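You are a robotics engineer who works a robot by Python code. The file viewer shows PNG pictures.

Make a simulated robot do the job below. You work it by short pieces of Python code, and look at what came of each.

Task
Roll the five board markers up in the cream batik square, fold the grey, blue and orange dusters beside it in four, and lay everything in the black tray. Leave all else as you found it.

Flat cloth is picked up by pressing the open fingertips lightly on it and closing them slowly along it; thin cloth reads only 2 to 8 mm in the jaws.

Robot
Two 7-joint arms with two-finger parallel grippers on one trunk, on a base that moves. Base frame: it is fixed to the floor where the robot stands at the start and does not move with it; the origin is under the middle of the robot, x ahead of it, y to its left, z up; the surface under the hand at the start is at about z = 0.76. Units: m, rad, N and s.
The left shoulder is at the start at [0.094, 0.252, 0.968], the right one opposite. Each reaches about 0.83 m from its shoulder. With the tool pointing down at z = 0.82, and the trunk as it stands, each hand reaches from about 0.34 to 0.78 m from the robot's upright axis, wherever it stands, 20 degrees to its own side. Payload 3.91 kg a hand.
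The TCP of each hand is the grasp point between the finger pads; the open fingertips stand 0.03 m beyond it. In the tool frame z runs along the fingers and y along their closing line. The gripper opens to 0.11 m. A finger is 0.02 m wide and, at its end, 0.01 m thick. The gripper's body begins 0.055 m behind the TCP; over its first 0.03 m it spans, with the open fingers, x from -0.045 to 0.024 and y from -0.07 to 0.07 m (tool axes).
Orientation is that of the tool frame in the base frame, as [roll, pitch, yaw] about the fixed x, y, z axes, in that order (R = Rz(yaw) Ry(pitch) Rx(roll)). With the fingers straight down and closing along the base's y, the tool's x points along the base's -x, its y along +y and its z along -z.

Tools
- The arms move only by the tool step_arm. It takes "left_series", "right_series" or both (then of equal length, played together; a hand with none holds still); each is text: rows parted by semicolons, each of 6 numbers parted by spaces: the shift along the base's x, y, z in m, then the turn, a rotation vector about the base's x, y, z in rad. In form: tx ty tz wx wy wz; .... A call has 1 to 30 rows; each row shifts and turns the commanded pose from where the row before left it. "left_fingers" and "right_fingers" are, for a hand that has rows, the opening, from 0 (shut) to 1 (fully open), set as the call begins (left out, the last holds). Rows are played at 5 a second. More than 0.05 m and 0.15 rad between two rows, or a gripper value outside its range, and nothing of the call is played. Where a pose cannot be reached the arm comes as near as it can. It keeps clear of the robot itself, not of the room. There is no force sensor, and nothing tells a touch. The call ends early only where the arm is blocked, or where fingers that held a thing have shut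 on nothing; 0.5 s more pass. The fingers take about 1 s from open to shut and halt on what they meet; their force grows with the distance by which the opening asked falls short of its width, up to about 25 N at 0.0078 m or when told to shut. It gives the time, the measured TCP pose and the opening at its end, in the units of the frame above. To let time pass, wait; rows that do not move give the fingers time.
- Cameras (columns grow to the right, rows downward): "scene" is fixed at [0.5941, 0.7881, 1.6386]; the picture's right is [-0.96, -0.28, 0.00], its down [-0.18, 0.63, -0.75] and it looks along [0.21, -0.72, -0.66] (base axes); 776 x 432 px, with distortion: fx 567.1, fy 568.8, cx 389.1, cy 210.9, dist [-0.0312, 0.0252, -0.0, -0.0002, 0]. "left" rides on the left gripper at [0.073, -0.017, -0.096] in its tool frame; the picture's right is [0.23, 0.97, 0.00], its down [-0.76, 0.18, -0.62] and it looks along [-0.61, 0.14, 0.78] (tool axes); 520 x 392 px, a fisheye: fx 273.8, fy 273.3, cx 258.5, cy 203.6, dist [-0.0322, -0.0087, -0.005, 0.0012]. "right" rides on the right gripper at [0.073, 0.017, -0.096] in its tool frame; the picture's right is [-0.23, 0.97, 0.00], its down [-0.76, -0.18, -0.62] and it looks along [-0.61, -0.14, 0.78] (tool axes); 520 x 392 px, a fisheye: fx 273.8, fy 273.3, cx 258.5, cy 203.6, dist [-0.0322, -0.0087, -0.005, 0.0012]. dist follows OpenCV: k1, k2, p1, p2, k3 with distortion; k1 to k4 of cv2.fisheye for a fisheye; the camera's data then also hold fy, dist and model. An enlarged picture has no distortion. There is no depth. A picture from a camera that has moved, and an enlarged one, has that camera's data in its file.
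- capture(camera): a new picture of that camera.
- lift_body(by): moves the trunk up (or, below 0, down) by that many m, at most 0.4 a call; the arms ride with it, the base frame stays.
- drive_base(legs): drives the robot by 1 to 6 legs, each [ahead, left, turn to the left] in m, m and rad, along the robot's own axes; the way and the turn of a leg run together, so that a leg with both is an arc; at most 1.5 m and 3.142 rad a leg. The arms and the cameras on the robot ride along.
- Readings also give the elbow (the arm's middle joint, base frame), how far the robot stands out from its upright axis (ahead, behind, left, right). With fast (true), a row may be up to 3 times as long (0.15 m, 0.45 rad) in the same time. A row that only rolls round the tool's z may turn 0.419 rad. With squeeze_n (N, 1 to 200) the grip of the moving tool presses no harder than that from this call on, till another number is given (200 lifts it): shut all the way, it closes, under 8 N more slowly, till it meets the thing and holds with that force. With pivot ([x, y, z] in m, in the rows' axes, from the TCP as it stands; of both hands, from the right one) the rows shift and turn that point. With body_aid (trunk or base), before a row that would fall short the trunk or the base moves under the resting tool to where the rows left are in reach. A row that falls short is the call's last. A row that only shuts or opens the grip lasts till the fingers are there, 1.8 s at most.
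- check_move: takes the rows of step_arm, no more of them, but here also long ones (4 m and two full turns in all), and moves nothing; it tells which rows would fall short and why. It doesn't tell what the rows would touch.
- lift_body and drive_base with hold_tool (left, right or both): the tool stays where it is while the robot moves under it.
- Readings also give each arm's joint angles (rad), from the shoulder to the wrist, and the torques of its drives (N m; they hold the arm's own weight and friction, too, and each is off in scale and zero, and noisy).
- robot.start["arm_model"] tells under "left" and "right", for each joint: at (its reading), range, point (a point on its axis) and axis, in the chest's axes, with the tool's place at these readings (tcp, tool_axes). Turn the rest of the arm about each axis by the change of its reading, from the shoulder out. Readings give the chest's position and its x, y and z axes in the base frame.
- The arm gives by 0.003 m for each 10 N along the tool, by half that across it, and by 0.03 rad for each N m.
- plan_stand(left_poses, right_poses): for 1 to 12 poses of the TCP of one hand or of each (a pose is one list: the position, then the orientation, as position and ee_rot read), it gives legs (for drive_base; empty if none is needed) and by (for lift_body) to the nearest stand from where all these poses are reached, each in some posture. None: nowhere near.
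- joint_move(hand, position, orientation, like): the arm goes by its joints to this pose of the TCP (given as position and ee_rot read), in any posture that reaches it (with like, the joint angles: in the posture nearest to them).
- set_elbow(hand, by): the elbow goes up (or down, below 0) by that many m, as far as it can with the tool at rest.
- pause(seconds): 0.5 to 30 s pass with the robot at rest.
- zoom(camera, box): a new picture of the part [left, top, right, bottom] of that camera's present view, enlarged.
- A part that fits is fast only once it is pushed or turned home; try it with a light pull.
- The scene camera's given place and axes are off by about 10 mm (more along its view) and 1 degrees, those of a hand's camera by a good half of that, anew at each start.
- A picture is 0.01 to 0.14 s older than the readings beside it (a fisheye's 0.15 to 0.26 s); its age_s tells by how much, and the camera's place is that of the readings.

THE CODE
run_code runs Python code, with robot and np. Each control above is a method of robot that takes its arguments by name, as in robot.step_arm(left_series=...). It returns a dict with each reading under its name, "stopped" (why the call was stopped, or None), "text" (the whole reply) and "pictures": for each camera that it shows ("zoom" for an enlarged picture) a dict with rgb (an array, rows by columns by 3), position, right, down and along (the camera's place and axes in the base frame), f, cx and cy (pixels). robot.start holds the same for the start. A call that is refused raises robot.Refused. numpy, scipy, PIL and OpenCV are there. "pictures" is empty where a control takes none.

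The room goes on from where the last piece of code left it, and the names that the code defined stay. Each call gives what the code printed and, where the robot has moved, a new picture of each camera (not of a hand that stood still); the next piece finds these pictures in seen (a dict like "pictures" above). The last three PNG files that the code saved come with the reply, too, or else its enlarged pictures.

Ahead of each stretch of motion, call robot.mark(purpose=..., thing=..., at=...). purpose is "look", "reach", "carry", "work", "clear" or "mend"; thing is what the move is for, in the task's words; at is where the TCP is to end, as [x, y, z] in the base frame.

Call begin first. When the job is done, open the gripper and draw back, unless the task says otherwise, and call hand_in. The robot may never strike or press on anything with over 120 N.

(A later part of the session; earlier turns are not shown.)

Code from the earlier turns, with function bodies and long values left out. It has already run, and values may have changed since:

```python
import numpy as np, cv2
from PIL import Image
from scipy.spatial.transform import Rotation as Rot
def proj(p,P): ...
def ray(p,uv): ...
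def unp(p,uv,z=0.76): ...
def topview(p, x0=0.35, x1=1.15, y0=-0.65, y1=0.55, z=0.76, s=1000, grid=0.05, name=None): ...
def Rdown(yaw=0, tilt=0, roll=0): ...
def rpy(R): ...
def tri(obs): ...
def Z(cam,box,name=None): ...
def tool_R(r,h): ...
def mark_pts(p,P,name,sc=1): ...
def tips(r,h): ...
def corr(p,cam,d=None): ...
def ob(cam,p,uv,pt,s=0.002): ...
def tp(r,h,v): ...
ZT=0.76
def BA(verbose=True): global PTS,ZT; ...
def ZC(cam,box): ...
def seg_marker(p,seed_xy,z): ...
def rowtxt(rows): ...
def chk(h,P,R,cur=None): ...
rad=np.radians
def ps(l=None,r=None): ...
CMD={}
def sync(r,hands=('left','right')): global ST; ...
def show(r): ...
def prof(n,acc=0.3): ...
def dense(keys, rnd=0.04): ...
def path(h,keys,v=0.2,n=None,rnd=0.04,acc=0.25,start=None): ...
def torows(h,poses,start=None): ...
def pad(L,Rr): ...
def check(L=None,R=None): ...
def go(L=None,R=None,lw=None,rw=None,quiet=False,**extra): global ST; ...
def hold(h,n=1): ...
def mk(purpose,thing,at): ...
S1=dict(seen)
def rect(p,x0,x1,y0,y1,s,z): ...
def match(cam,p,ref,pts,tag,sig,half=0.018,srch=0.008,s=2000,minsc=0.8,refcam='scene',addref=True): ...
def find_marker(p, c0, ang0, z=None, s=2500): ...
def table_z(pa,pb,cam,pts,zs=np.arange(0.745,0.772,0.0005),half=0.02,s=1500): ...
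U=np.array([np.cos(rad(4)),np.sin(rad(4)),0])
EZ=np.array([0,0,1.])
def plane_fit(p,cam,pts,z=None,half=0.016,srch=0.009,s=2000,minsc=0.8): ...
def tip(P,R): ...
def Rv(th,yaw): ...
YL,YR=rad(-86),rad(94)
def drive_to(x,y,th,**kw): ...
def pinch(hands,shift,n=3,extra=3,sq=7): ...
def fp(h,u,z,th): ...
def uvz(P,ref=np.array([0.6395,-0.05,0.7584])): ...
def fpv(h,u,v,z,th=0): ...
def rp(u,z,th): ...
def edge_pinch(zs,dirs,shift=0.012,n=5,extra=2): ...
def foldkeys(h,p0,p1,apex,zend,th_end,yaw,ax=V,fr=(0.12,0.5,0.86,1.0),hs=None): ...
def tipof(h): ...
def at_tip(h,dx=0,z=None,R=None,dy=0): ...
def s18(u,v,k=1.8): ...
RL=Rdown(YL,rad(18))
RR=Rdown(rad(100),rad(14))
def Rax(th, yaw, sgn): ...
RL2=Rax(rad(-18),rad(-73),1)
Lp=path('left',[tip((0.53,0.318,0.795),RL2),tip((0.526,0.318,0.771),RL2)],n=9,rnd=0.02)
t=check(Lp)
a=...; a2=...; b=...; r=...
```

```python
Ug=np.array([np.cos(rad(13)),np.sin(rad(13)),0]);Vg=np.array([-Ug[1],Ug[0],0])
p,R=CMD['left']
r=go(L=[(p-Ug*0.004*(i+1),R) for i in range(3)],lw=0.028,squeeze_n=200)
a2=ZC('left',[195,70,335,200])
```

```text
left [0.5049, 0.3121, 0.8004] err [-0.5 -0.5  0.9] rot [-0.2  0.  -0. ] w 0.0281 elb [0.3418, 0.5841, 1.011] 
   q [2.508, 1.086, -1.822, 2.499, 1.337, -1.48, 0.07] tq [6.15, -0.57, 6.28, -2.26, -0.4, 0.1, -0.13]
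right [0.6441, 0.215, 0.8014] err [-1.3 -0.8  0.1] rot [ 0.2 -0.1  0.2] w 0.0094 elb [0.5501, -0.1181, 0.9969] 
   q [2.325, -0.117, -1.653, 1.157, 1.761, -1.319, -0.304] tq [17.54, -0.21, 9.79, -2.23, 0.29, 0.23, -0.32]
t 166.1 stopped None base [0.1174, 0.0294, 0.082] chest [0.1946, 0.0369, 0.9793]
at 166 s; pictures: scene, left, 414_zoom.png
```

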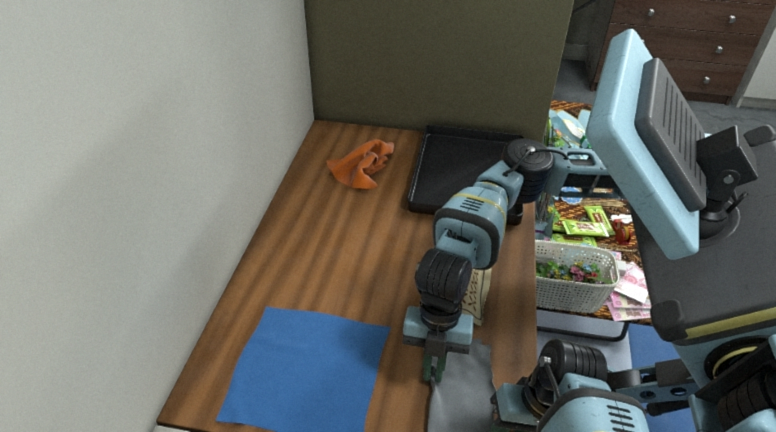

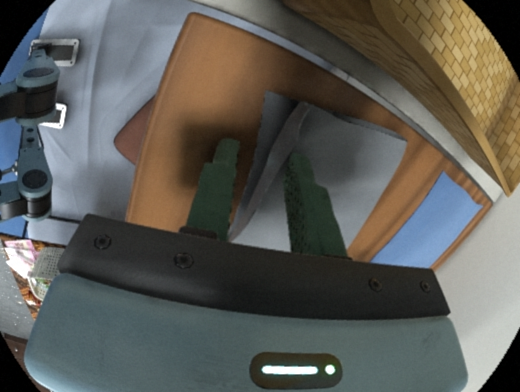

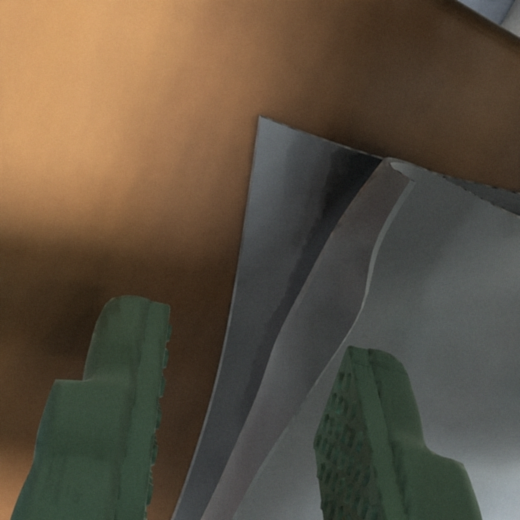

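```python
t0=tipof('left');RL3=Rax(0,rad(-73),1)
Lp=path('left',[tip(np.r_[(t0-Ug*0.012+Vg*0.004)[:2],0.7665],RL3),tip(np.r_[(t0-Ug*0.042+Vg*0.010)[:2],0.7655],RL3)],n=8,rnd=0.008)
Lp+=path('left',[tip(np.r_[(t0-Ug*0.046+Vg*0.010)[:2],0.80],RL3)],n=4,start=Lp[-1])
t=check(Lp);print(t)
if 'every row' in t:
    r=go(Lp)
    a=ZC('left',[200,40,460,250]);topview(a,0.47,0.66,0.19,0.39,z=0.757,s=3000,grid=0.01,name='a.png');Image.fromarray(a['rgb']).save('c.png')
```

```text
every row is in reach
left [0.4665, 0.314, 0.8301] err [-0.7 -0.7  0.1] rot [ 0.2 -0.2 -0. ] w 0.0281 elb [0.3268, 0.5889, 1.023] 
   q [2.588, 1.124, -1.766, 2.424, 1.77, -1.543, -0.075] tq [6.33, -2.14, 7.38, -3.74, 0.1, 0.08, -0.28]
right [0.6441, 0.215, 0.8015] err [-1.3 -0.8  0.2] rot [ 0.2 -0.1  0.2] w 0.0094 elb [0.55, -0.1178, 0.9981] 
   q [2.325, -0.117, -1.653, 1.157, 1.761, -1.319, -0.304] tq [17.23, -0.03, 9.76, -2.39, 0.22, 0.26, -0.3]
t 168.9 stopped None base [0.1174, 0.0294, 0.082] chest [0.1944, 0.0368, 0.9796]
at 169 s; pictures: scene, left, a.png, c.png
```

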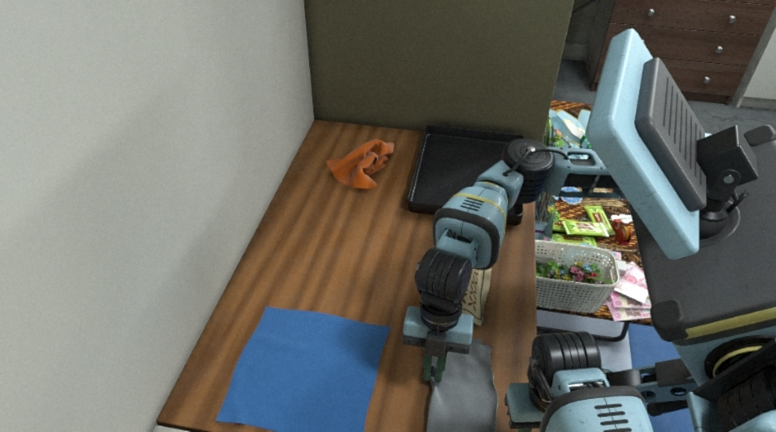

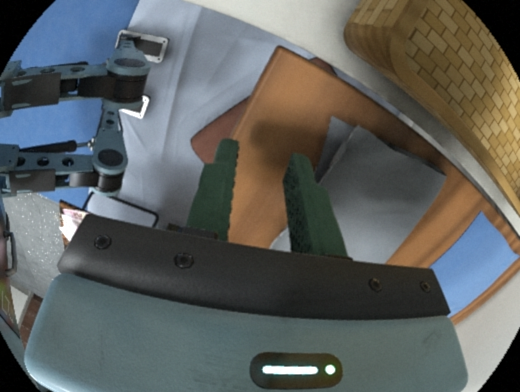

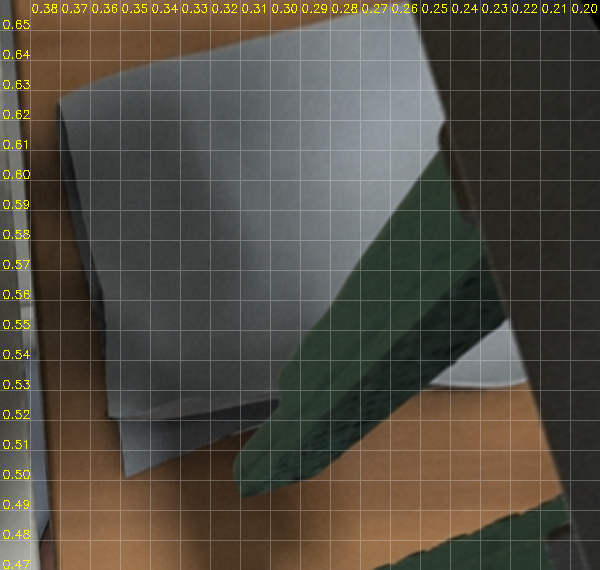

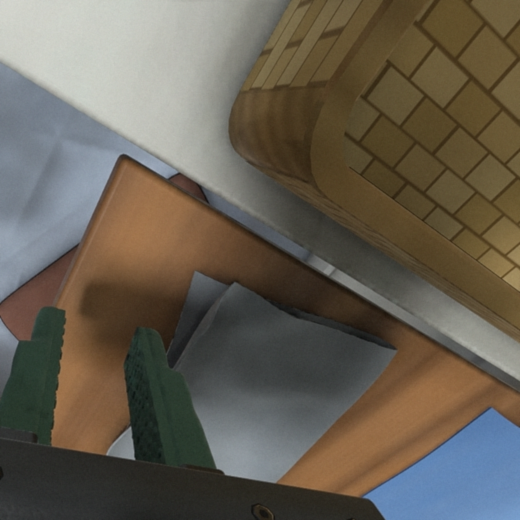

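```python
mk('clear','grey duster',[0.64,0.13,0.87])
p,R=CMD['right']
r=go(R=[(p+U*0.004*(i+1)-EZ*0.001*(i+1),R) for i in range(3)],rw=0.04,squeeze_n=200,quiet=True)
p,R=CMD['right']
Rp=path('right',[(p+EZ*0.035,R),((0.64,0.12,0.87),Rdown(rad(70)))],n=8,rnd=0.02)
t=check(R=Rp);print(t)
r=go(R=Rp)
ZS=ZC('scene',[390,310,540,432]);topview(ZS,0.47,0.72,0.08,0.39,z=ZT+0.004,s=3000,grid=0.01,name='a.png');Image.fromarray(ZS['rgb']).save('c.png')
b=ZC('right',[130,0,470,270]);Image.fromarray(b['rgb']).save('b.png')
```

```text
every row is in reach
left [0.4666, 0.3141, 0.8301] err [-0.6 -0.6  0.1] rot [ 0.2 -0.2 -0. ] w 0.0281 elb [0.3269, 0.5889, 1.0221] 
   q [2.59, 1.124, -1.765, 2.423, 1.772, -1.545, -0.075] tq [6.2, -1.51, 6.48, -3.99, -0.05, 0.04, -0.16]
right [0.6394, 0.1191, 0.8706] err [-0.6 -0.9  0.6] rot [ 0.3 -0.3 -0.1] w 0.0403 elb [0.55, -0.1779, 1.0608] 
   q [2.522, 0.063, -1.682, 1.375, 1.874, -1.532, 0.154] tq [16.82, 0.47, 10.2, -3.65, 0.26, -0.03, -0.36]
t 171.9 stopped None base [0.1174, 0.0294, 0.082] chest [0.1946, 0.0369, 0.9789]
at 172 s; pictures: scene, right, a.png, c.png, b.png
```

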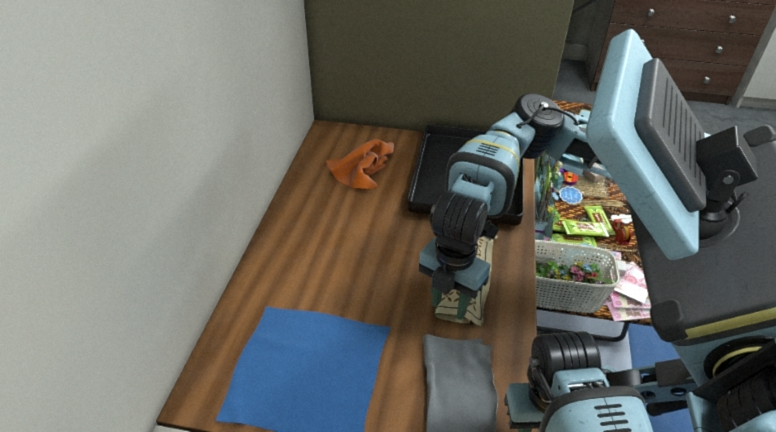

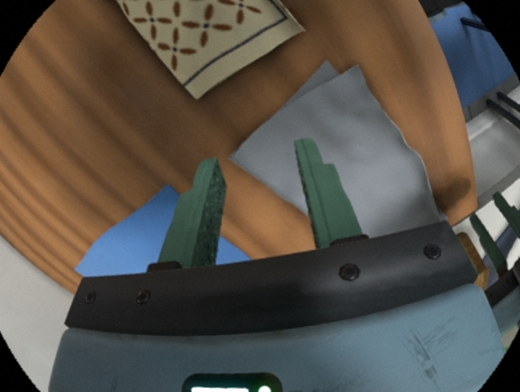

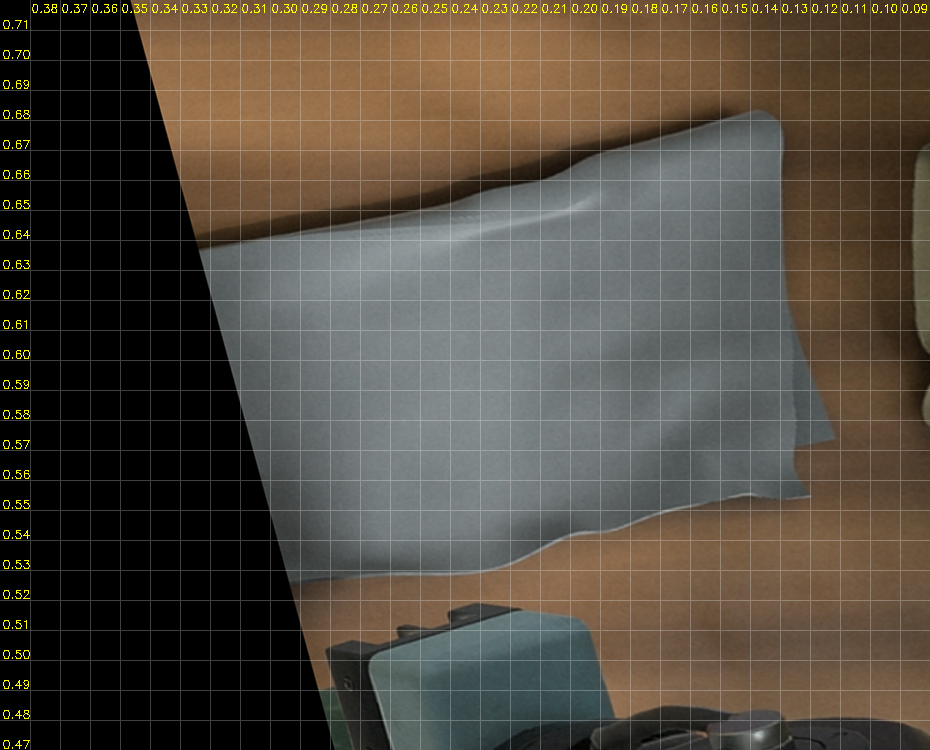

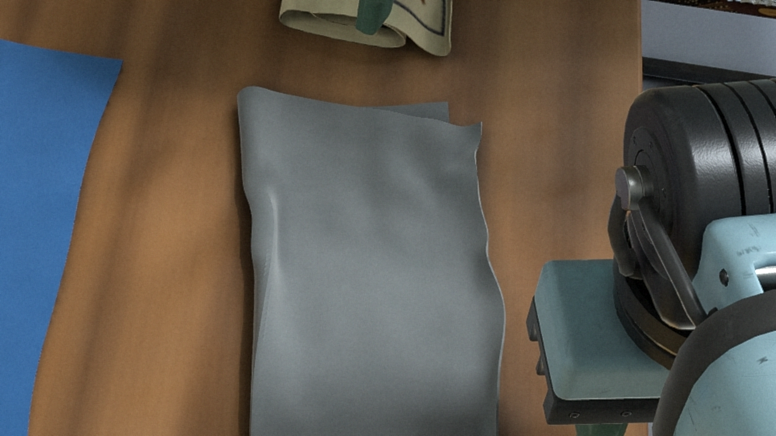

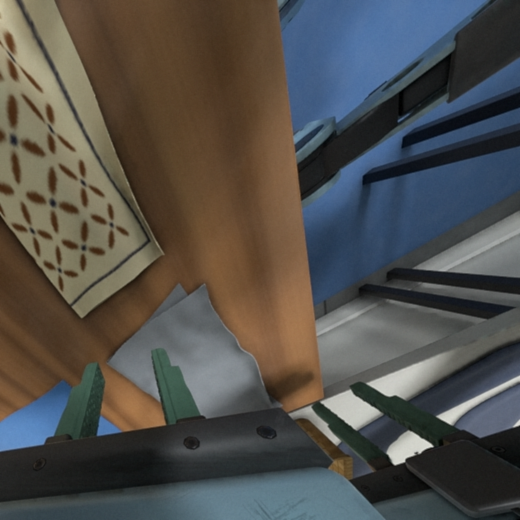

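```python
mk('reach','grey duster',[0.568,0.348,0.796])
Rp=path('right',[((0.50,0.075,0.875),Rdown(rad(12)))],n=9)
Lp=path('left',[((0.50,0.31,0.865),Rdown(rad(-78))),((0.665,0.235,0.87),Rdown(YL))],n=9)
t=check(Lp,Rp);print(t)
if 'every row' in t:
    r=go(Lp,Rp,lw=0.028,rw=0.034,quiet=True)
    r=drive_to(0.22,0.148,0.082)
```

```text
every row is in reach
left [0.7654, 0.3492, 0.8706] err [0. 0. 0.] rot [0. 0. 0.] w 0.0281 elb [0.5631, 0.5809, 1.049] 
   q [2.515, 0.565, -1.707, 1.609, 1.817, -1.588, -0.559] tq [11.06, 0.38, 7.98, -4.0, 0.09, 0.04, -0.16]
right [0.6002, 0.1898, 0.8748] err [0. 0. 0.] rot [0. 0. 0.] w 0.0343 elb [0.634, -0.114, 1.1079] 
   q [2.67, 0.213, -1.688, 1.967, 1.969, -1.396, 1.566] tq [13.52, 1.03, 9.54, -4.07, 0.29, 0.04, -0.33]
t 176.1 stopped None base [0.2143, 0.1413, 0.082] chest [0.2951, 0.1532, 0.9803]
at 176 s; pictures: scene, right, left
```

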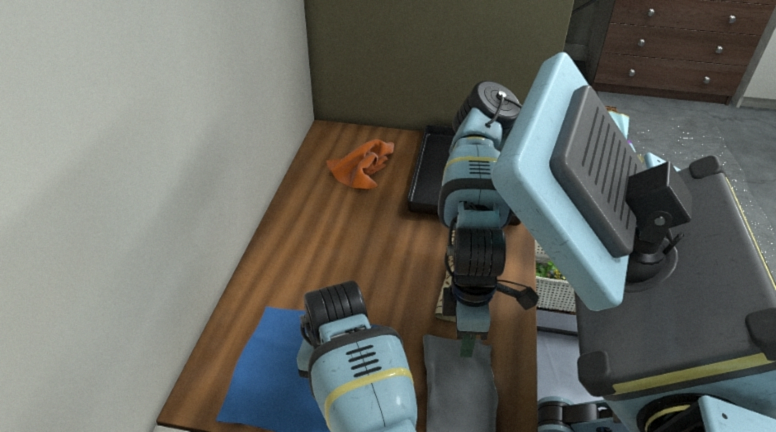

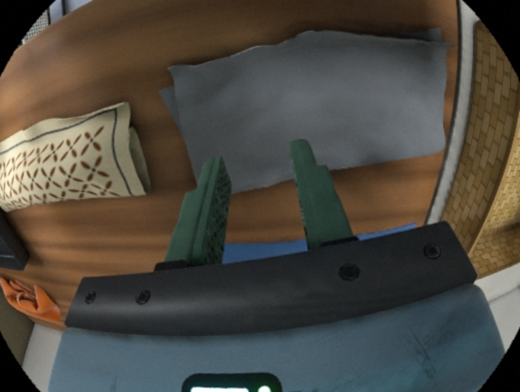

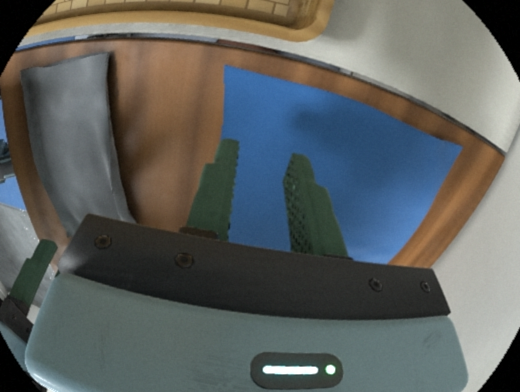

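```python
b=ZC('right',[140,10,470,220]);topview(b,0.47,0.72,0.08,0.41,z=0.763,s=3000,grid=0.01,name='a.png')
Dg=np.array([-np.sin(rad(12)),np.cos(rad(12)),0]);Xg=np.array([Dg[1],-Dg[0],0])
def Rside(ph,yaw):
    # tool down at yaw, rolled about its horizontal x line; ph>0: fingers point to the left (+y)
    return Rot.from_rotvec(np.array([np.cos(yaw),np.sin(yaw),0])*ph).as_matrix()@Rdown(yaw)
print(Rside(rad(30),0)[:,2])
print(chk('right',*tip((0.567,0.349,0.767),Rside(0,rad(12)))))
for ph in (30,45,55): print(ph,chk('right',*tip((0.61,0.15,0.775),Rside(rad(ph),rad(12)))))
print('basket',tri([(corr(seen['left'],'left'),(325,28)),(corr(S1['left'],'left'),(388,208))]))
for z in(0.83,): print(unp(corr(seen['right'],'right'),[(478,20),(470,100),(452,190)],z).round(3),unp(corr(seen['left'],'left'),[(110,30),(200,28),(305,40)],z).round(3))
```

```text
[ 0.         0.5       -0.8660254]
right hand would fall short: row 1 (row 1: the arm would meet the robot's body; short by 0.011 m and 0.0 rad; the last pose is in reach with the trunk moved by 0.05 m; with body_aid the robot looks for a place from which the rows are in reach)
30 every row is in reach
45 every row is in reach
55 every row is in reach
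basket (array([0.7427, 0.4495, 0.7723]), [0.0452, 0.0452])
[[0.496 0.33  0.83 ]
 [0.556 0.33  0.83 ]
 [0.63  0.339 0.83 ]] [[0.661 0.403 0.83 ]
 [0.714 0.41  0.83 ]
 [0.766 0.418 0.83 ]]
at 176 s; pictures: scene, a.png
```

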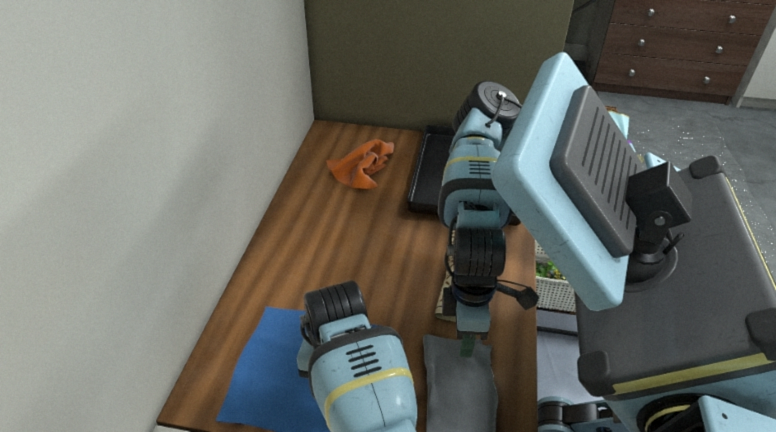

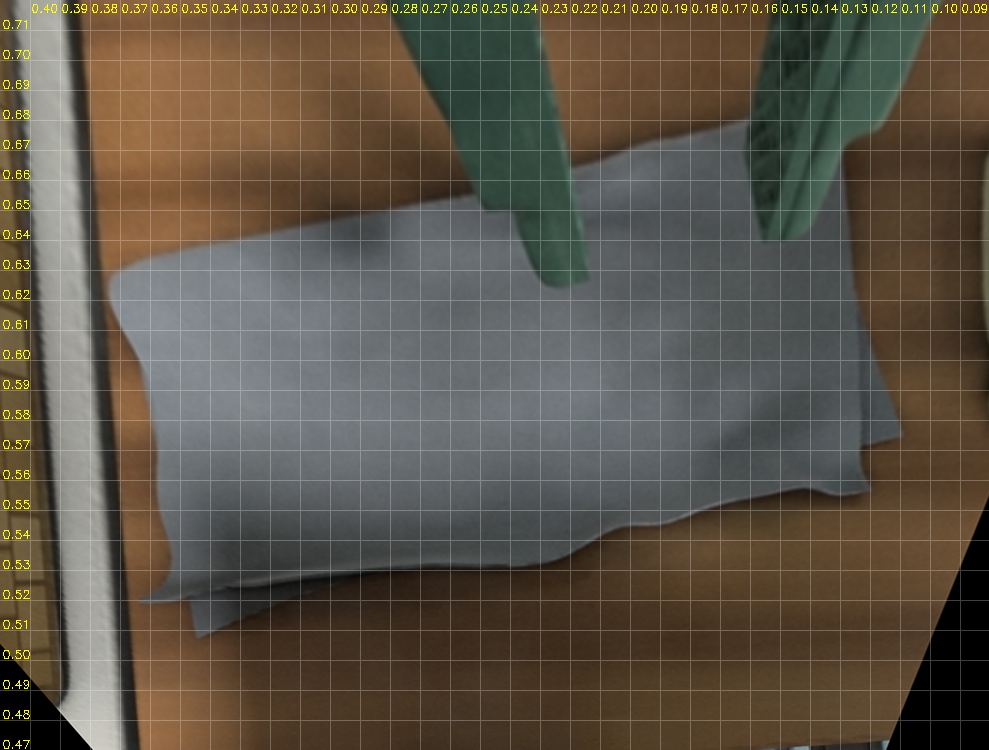

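```python
Rg=Rot.from_rotvec(Xg*rad(-1)).as_matrix()@Rdown(rad(10),rad(-4))
g=np.array([0.572,0.3445,0])
mk('reach','grey duster',tip(g+EZ*0.765,Rg)[0])
Rp=path('right',[tip(g+EZ*0.84-Dg*0.02,Rg),tip(g+EZ*0.79,Rg)],n=8,rnd=0.03)
Lp=path('left',[((0.80,0.352,0.86),Rdown(YL))],n=6)
t=check(Lp,Rp+[tip(g+EZ*0.765,Rg)]);print(t)
if 'every row' in t:
    r=go(Lp,Rp)
    b=ZC('right',[170,20,420,250]);topview(b,0.49,0.65,0.28,0.42,z=0.763,s=4000,grid=0.01,name='a.png');Image.fromarray(b['rgb']).save('b.png')
```

```text
right hand would fall short: row 6, 7, 8, 9 (row 6: the arm would meet the robot's body; short by 0.02 m and 0.0 rad; the last pose is in reach with the trunk moved by 0.05 m; with body_aid the robot looks for a place from which the rows are in reach)
at 176 s; pictures: scene
```

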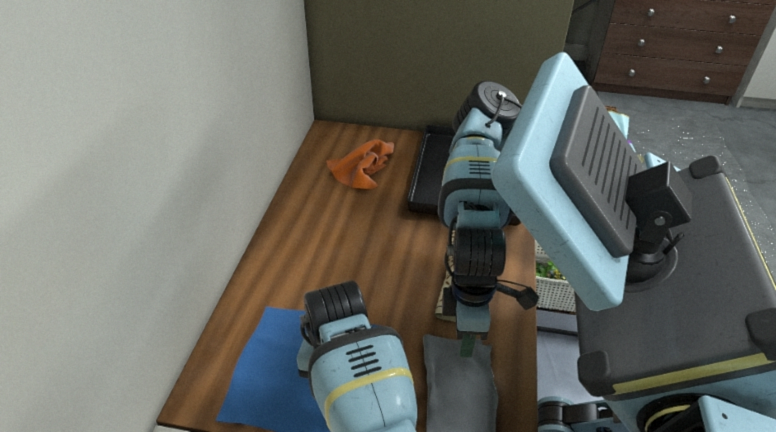

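```python
r=robot.lift_body(by=0.06);sync(r);show(r)
Rp=path('right',[tip(g+EZ*0.85-Dg*0.02,Rg),tip(g+EZ*0.79,Rg)],n=8,rnd=0.03)
Lp=path('left',[((0.79,0.352,0.86),Rdown(YL))],n=6)
t=check(Lp,Rp+[tip(g+EZ*0.765,Rg)]);print(t)
if 'every row' in t:
    r=go(Lp,Rp)
    b=ZC('right',[170,20,420,250]);topview(b,0.49,0.65,0.28,0.42,z=0.763,s=4000,grid=0.01,name='a.png');Image.fromarray(b['rgb']).save('b.png')
```

```text
left [0.7653, 0.3496, 0.9302] err [0. 0. 0.] rot [0. 0. 0.] w 0.0281 elb [0.5738, 0.56, 1.0011] 
   q [2.04, 0.483, -1.094, 1.555, 1.44, -1.986, -0.569] tq [12.07, 0.69, 7.54, -2.02, 0.11, 0.08, -0.18]
right [0.6007, 0.19, 0.9346] err [0. 0. 0.] rot [0. 0. 0.] w 0.0343 elb [0.6521, -0.108, 1.059] 
   q [2.246, 0.197, -1.342, 1.93, 1.73, -1.77, 1.628] tq [14.93, -1.35, 10.22, -2.36, 0.3, 0.04, -0.28]
t 177.4 stopped None base [0.2146, 0.1416, 0.08] chest [0.2827, 0.1522, 1.0379]
every row is in reach
left [0.7901, 0.3514, 0.8605] err [ 0.1 -0.6  0.5] rot [ 0.1  0.3 -0.4] w 0.0281 elb [0.5729, 0.5629, 1.0] 
   q [2.065, 0.503, -1.333, 1.47, 1.463, -1.751, -0.639] tq [12.89, 1.27, 8.16, -1.85, -0.03, 0.11, -0.09]
right [0.5734, 0.3448, 0.82] err [-0.6 -0.6  0.1] rot [-0.4 -0.1 -0.2] w 0.0343 elb [0.621, 0.0449, 1.0141] 
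   q [2.135, -0.272, -1.585, 1.433, 1.606, -1.581, 1.614] tq [14.53, -1.76, 10.63, -0.85, 0.24, 0.15, -0.34]
t 179.4 stopped None base [0.2145, 0.1416, 0.08] chest [0.2828, 0.1524, 1.0366]
at 179 s; pictures: scene, right, left, a.png, b.png
```

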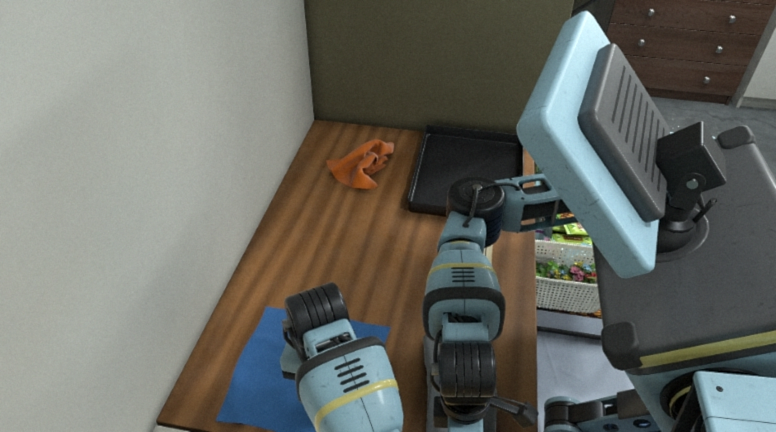

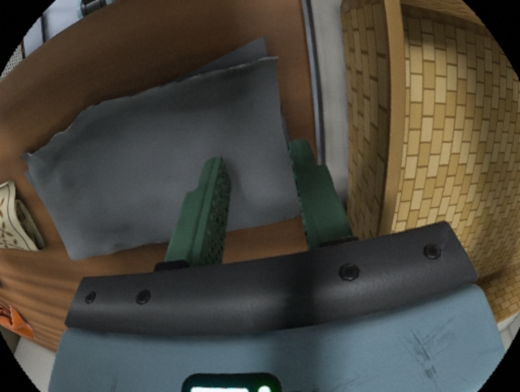

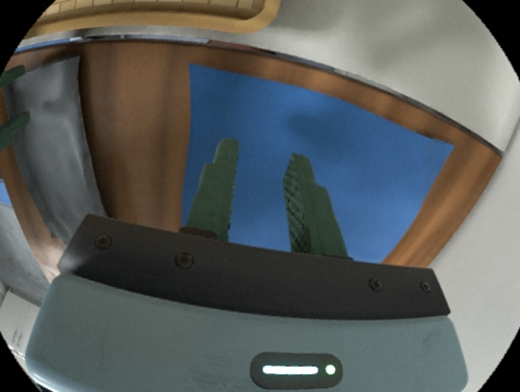

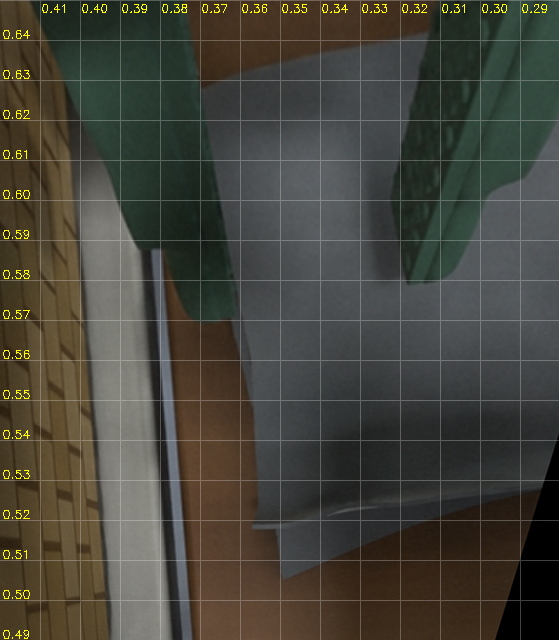

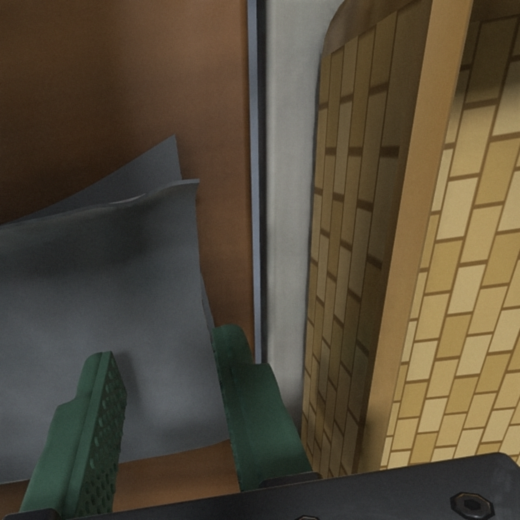

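```python
g=np.array([0.570,0.3488,0])
r=go(R=path('right',[tip(g+EZ*0.776,Rg),tip(g+EZ*0.7625,Rg)],n=4,rnd=0.006),quiet=True);print(r['right_position'],CMD['right'][0].round(4))
mk('work','grey duster',[0.615,0.13,0.795])
r=edge_pinch({'right':CMD['right'][0][2]},-Dg,shift=0.013,n=6,extra=2)
b=Z('right',[170,50,350,210])
```

```text
[0.5717, 0.3489, 0.7944] [0.572  0.3497 0.7924]
left [0.7898, 0.3514, 0.8608] err [-0.2 -0.6  0.8] rot [0.1 0.2 0.1] w 0.0281 elb [0.5722, 0.5631, 1.0009] 
   q [2.061, 0.503, -1.333, 1.471, 1.459, -1.749, -0.63] tq [12.54, 0.55, 7.8, -1.48, 0.0, 0.11, -0.07]
right [0.5745, 0.3368, 0.7949] err [-0.2 -0.2  2.5] rot [-0.  0. -0.] w 0.0052 elb [0.622, 0.0359, 0.9809] 
   q [2.025, -0.243, -1.566, 1.461, 1.497, -1.609, 1.609] tq [12.17, -3.49, 8.88, -0.81, 0.29, 0.09, -0.36]
t 182.6 stopped None base [0.2145, 0.1415, 0.08] chest [0.2824, 0.1522, 1.038]
at 183 s; pictures: scene, right, 445_zoom.png
```

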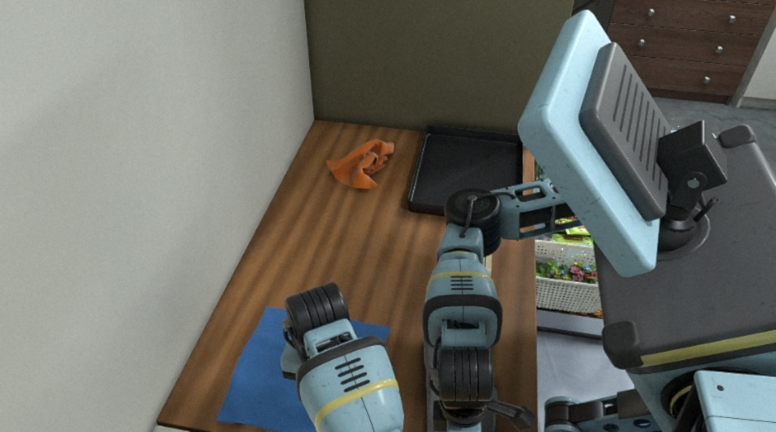

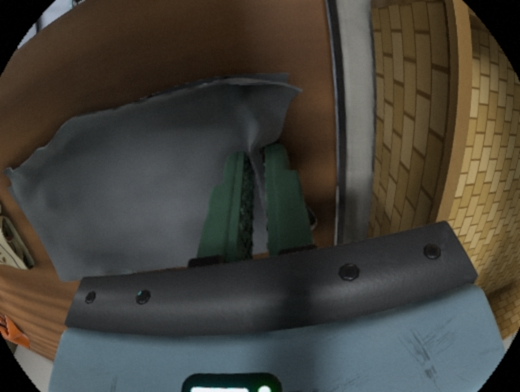

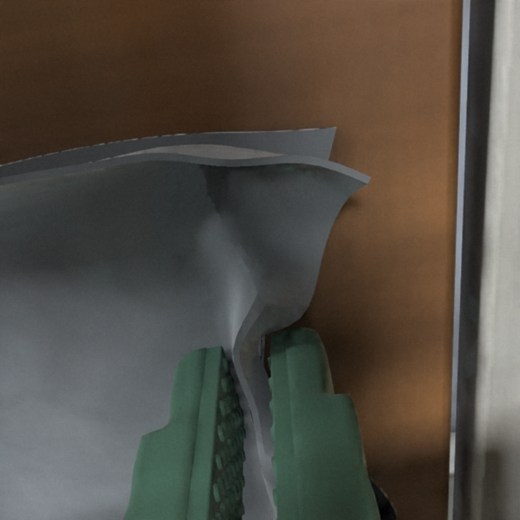

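```python
r=go(R=hold('right',2),rw=0,squeeze_n=12,quiet=True);print(r['right_width'])
G0=tipof('right');G1=np.array([0.615,0.152,0])
def gk(f,z,ph): return tip(np.r_[G0[:2]+(G1[:2]-G0[:2])*f,0.765+z],Rot.from_rotvec(Xg*rad(ph)).as_matrix()@Rdown(rad(10),rad(-4*(1-f))))
r=go(R=path('right',[gk(0.17,0.047,8)],n=5))
b=Z('right',[130,30,400,250]);a=Z('left',[0,40,150,260]);ZS=ZC('scene',[400,340,540,432])
```

```text
0.0039
left [0.79, 0.3516, 0.861] err [ 0.  -0.4  1. ] rot [0.1 0.2 0.1] w 0.0281 elb [0.5722, 0.5631, 1.0009] 
   q [2.061, 0.503, -1.333, 1.471, 1.459, -1.747, -0.63] tq [11.47, 0.5, 7.61, -2.64, -0.14, 0.22, -0.14]
right [0.5821, 0.3002, 0.8422] err [-0.4 -0.8  0.6] rot [-0.4 -0.1 -0.1] w 0.0042 elb [0.6431, -0.025, 0.992] 
   q [2.053, -0.049, -1.456, 1.702, 1.522, -1.569, 1.642] tq [14.36, -2.11, 10.24, -0.84, 0.35, 0.27, -0.32]
t 184.5 stopped None base [0.2145, 0.1416, 0.08] chest [0.2826, 0.1524, 1.0384]
at 184 s; pictures: scene, right, 449_zoom.png, 450_zoom.png, 451_zoom.png
```

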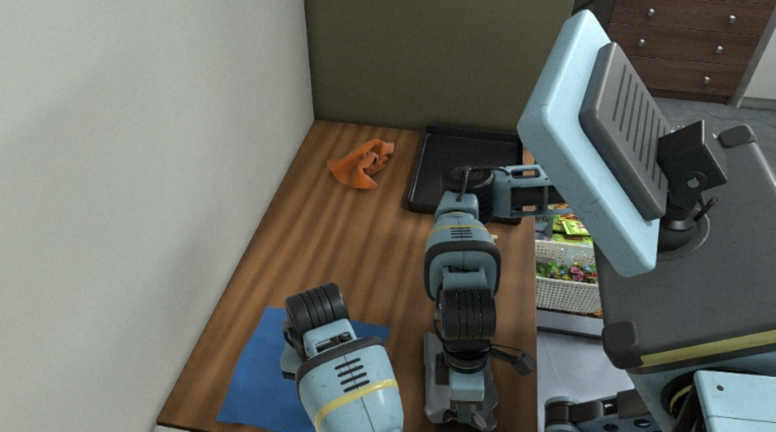

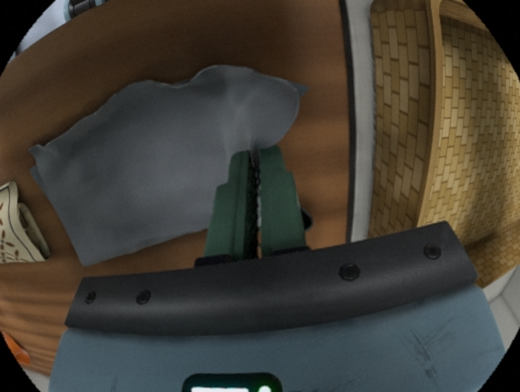

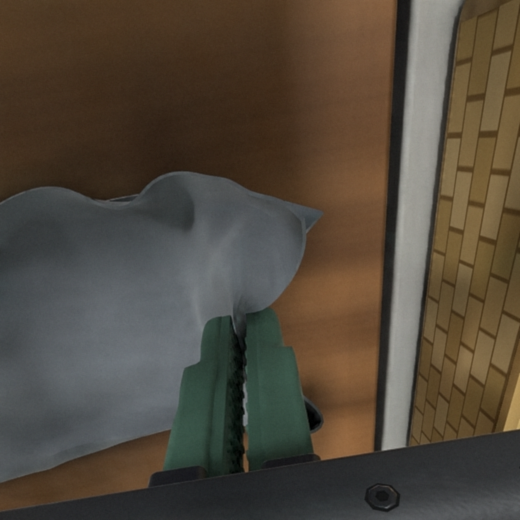

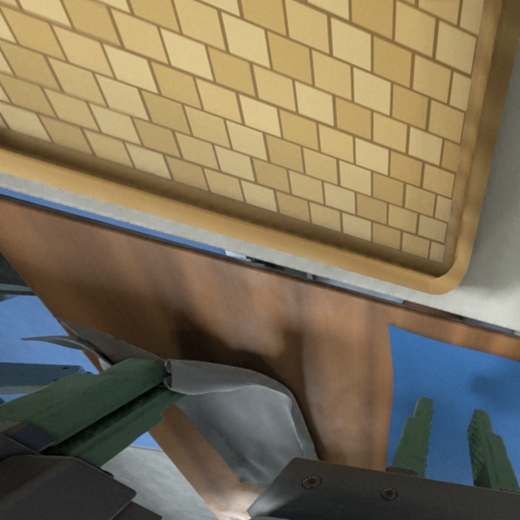

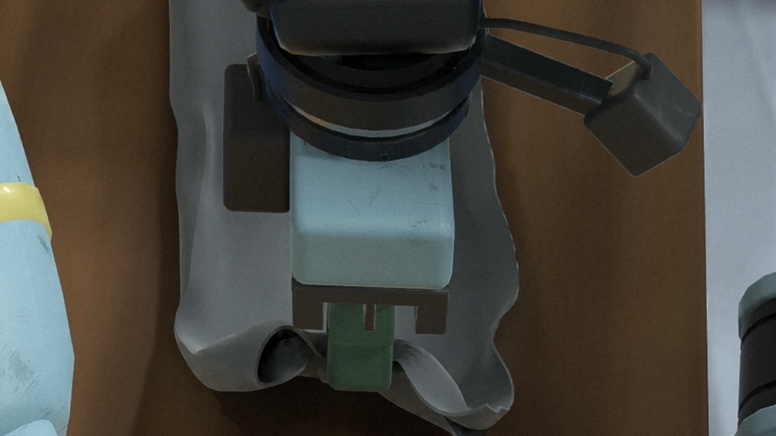

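```python
Rp=path('right',[gk(0.48,0.088,24),gk(0.85,0.048,44),gk(0.98,0.028,50)],n=13,rnd=0.035)
t=check(R=Rp);print(t)
if 'every row' in t:
    r=go(R=Rp)
    b=ZC('right',[100,30,400,270]);a=ZC('left',[0,40,150,260]);ZS=ZC('scene',[400,310,540,432])
```

```text
every row is in reach
left [0.7899, 0.3518, 0.8605] err [-0.1 -0.2  0.5] rot [0.1 0.3 0.2] w 0.0281 elb [0.5722, 0.5631, 1.0009] 
   q [2.063, 0.503, -1.333, 1.471, 1.461, -1.749, -0.63] tq [11.82, 0.56, 7.67, -2.15, -0.07, 0.08, -0.06]
right [0.6189, 0.1326, 0.8124] err [-0.1 -0.6  0.1] rot [-0.2  0.1  0. ] w 0.0039 elb [0.549, -0.298, 0.889] 
   q [1.552, 0.792, -1.159, 2.164, 1.606, -0.983, 1.059] tq [11.74, 1.57, 9.44, 0.91, 0.56, 0.72, -0.32]
t 187.4 stopped None base [0.2145, 0.1416, 0.08] chest [0.2827, 0.1523, 1.0377]
at 187 s; pictures: scene, right, 455_zoom.png, 456_zoom.png, 457_zoom.png
```

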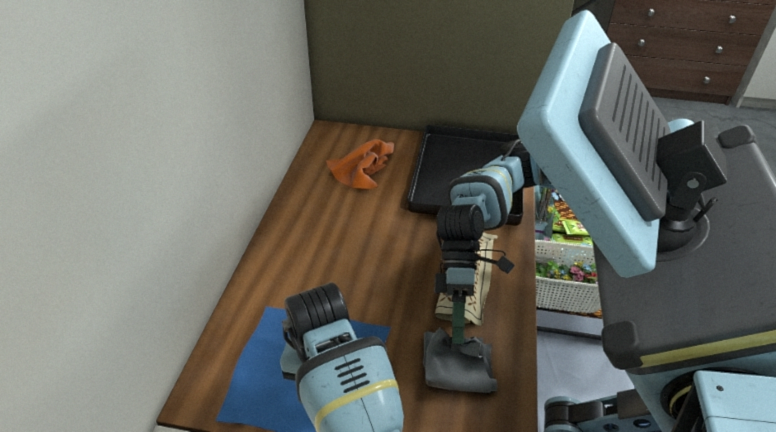

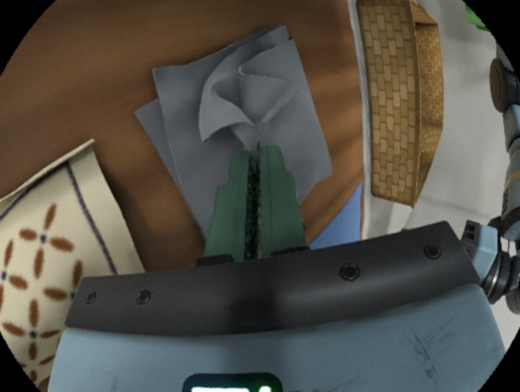

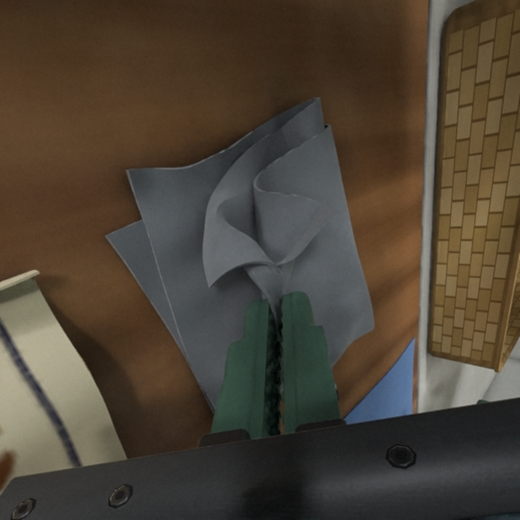

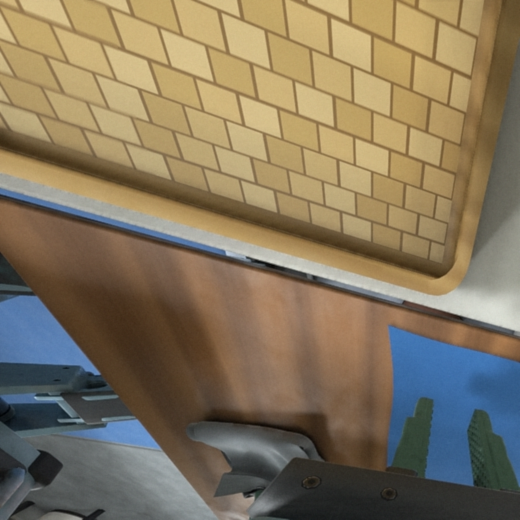

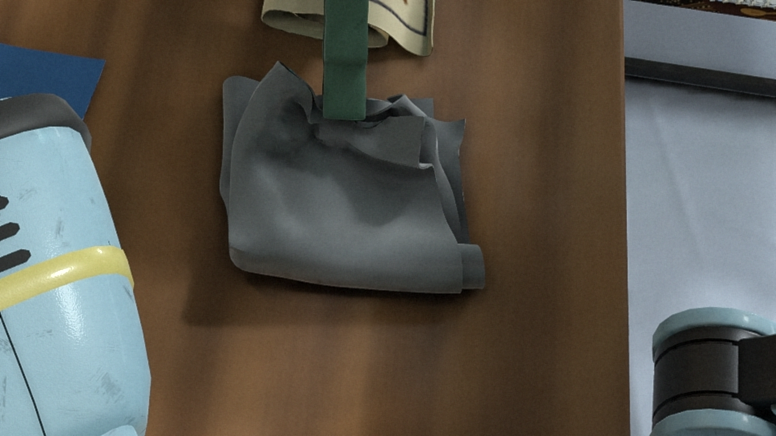

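```python
print('S2',unp(ZS,[(240,270),(350,287),(470,293)],ZT+0.004).round(4))
print('S2 by hand cam',unp(b,[(319,97),(328,126),(373,330)],0.768).round(4),'lower corners',unp(b,[(106,236),(127,170),(190,370)],0.762).round(4))
print(tipof('right'))
```

```text
S2 [[0.6508 0.2382 0.7604]
 [0.5964 0.2331 0.7604]
 [0.5388 0.2208 0.7604]]
S2 by hand cam [[0.5316 0.2276 0.768 ]
 [0.5433 0.2339 0.768 ]
 [0.6758 0.2796 0.768 ]] lower corners [[0.5728 0.1084 0.762 ]
 [0.5542 0.1229 0.762 ]
 [0.6338 0.1239 0.762 ]]
[0.61415406 0.15568168 0.793     ]
at 187 s; pictures: none, as the robot has not moved
```

```python
mk('clear','grey duster',[0.63,0.09,0.86])
t0=tipof('right');R=CMD['right'][1]
r=go(R=[tip(t0-EZ*0.002*(i+1)-Dg*0.001*(i+1),R) for i in range(2)],rw=0.022,squeeze_n=200,quiet=True);print(r['right_width'])
t0=tipof('right')
Rp=path('right',[tip(t0-Dg*0.03+EZ*0.003,Rside(rad(42),rad(10))),tip(t0-Dg*0.05+EZ*0.045,Rside(rad(20),rad(10)))],n=8,rnd=0.015)
t=check(R=Rp);print(t)
if 'every row' in t:
    r=go(R=Rp)
    b=ZC('right',[200,30,480,270]);ZS=ZC('scene',[405,315,525,405]);topview(ZS,0.50,0.72,0.08,0.28,z=ZT+0.008,s=3000,grid=0.01,name='a.png')
    Image.fromarray(b['rgb']).save('b.png');Image.fromarray(ZS['rgb']).save('c.png')
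```

```text
0.0221
every row is in reach
left [0.79, 0.3517, 0.8605] err [ 0.  -0.3  0.5] rot [0.1 0.3 0.1] w 0.0281 elb [0.5722, 0.5631, 1.0009] 
   q [2.063, 0.503, -1.333, 1.471, 1.461, -1.749, -0.63] tq [12.37, 0.84, 8.53, -1.92, -0.06, 0.18, -0.14]
right [0.6267, 0.0936, 0.8622] err [-0.  -1.1  0. ] rot [-0.2  0.2  0. ] w 0.0221 elb [0.601, -0.267, 0.9658] 
   q [1.913, 0.693, -1.236, 2.201, 1.58, -1.484, 1.377] tq [12.89, -0.18, 9.85, -0.58, 0.26, 0.49, -0.36]
t 190.1 stopped None base [0.2145, 0.1416, 0.08] chest [0.2827, 0.1523, 1.0376]
at 190 s; pictures: scene, right, a.png, b.png, c.png
```

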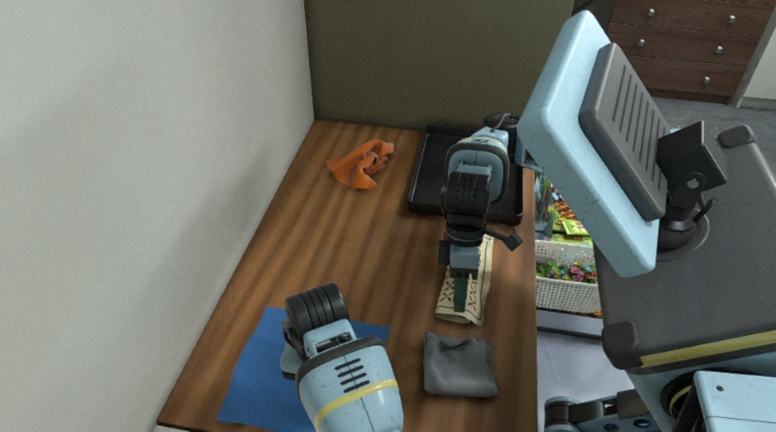

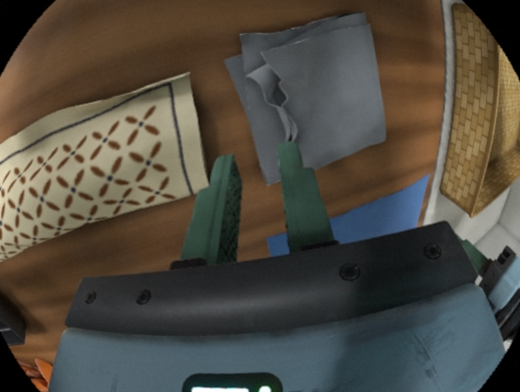

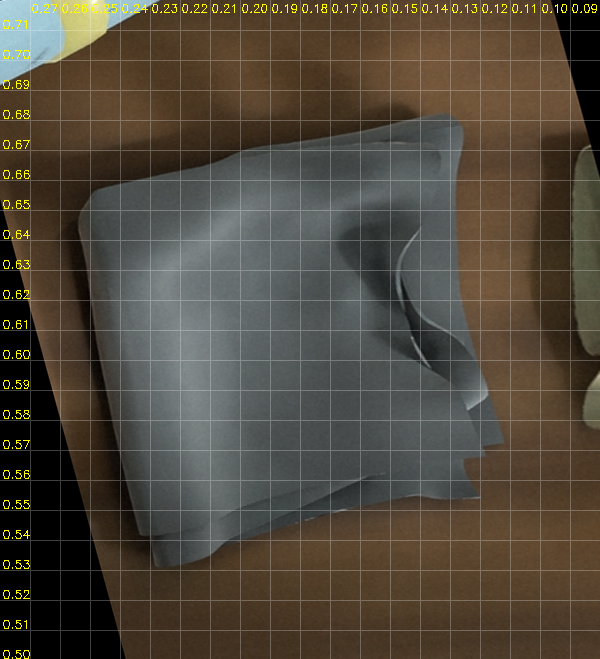

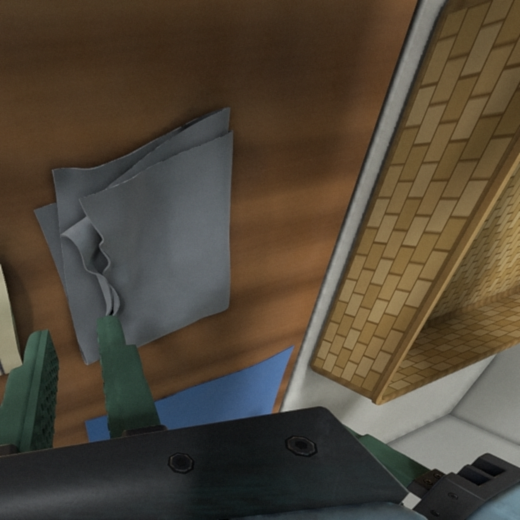

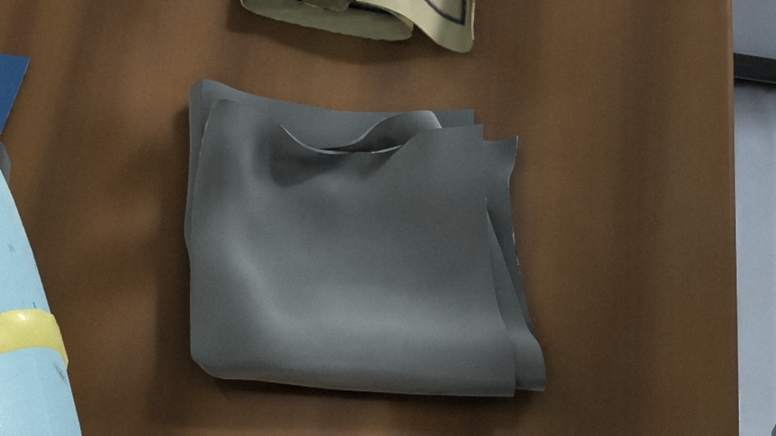

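```python
PL=np.array([0.7365,0.358,0]);PR=np.array([0.7575,0.151,0]);RL=Rdown(rad(-81));RR=Rdown(rad(92))
mk('reach','blue duster',PR+EZ*0.794)
Rp=path('right',[((0.74,0.14,0.85),Rdown(rad(80))),(PR+EZ*0.822,RR)],n=13)
Lp=path('left',[(PL+EZ*0.818,RL)],n=8)
t=check(Lp,Rp);print(t)
if 'every row' in t:
    r=go(Lp,Rp,lw=0.028,rw=0.028)
    a=ZC('left',[150,40,400,260]);b=ZC('right',[130,40,380,260])
    topview(a,0.68,0.80,0.29,0.41,z=0.755,s=4000,grid=0.01,name='a.png');topview(b,0.68,0.80,0.10,0.22,z=0.761,s=4000,grid=0.01,name='b.png')
```

```text
every row is in reach
left [0.7367, 0.3573, 0.8181] err [ 0.2 -0.7  0.1] rot [ 0.2  0.1 -0.1] w 0.0281 elb [0.547, 0.597, 0.9729] 
   q [1.96, 0.625, -1.342, 1.733, 1.419, -1.703, -0.417] tq [11.0, 1.13, 8.5, -1.84, 0.0, 0.09, -0.13]
right [0.7571, 0.1509, 0.8221] err [-0.4 -0.1  0.1] rot [ 0.1 -0.2 -0.1] w 0.0281 elb [0.649, -0.1381, 0.986] 
   q [2.037, 0.288, -1.431, 1.532, 1.435, -1.665, -0.295] tq [17.46, -0.96, 10.42, -0.25, 0.16, 0.07, -0.27]
t 193.1 stopped None base [0.2145, 0.1416, 0.08] chest [0.2827, 0.1522, 1.0371]
at 193 s; pictures: scene, right, left, a.png, b.png
```

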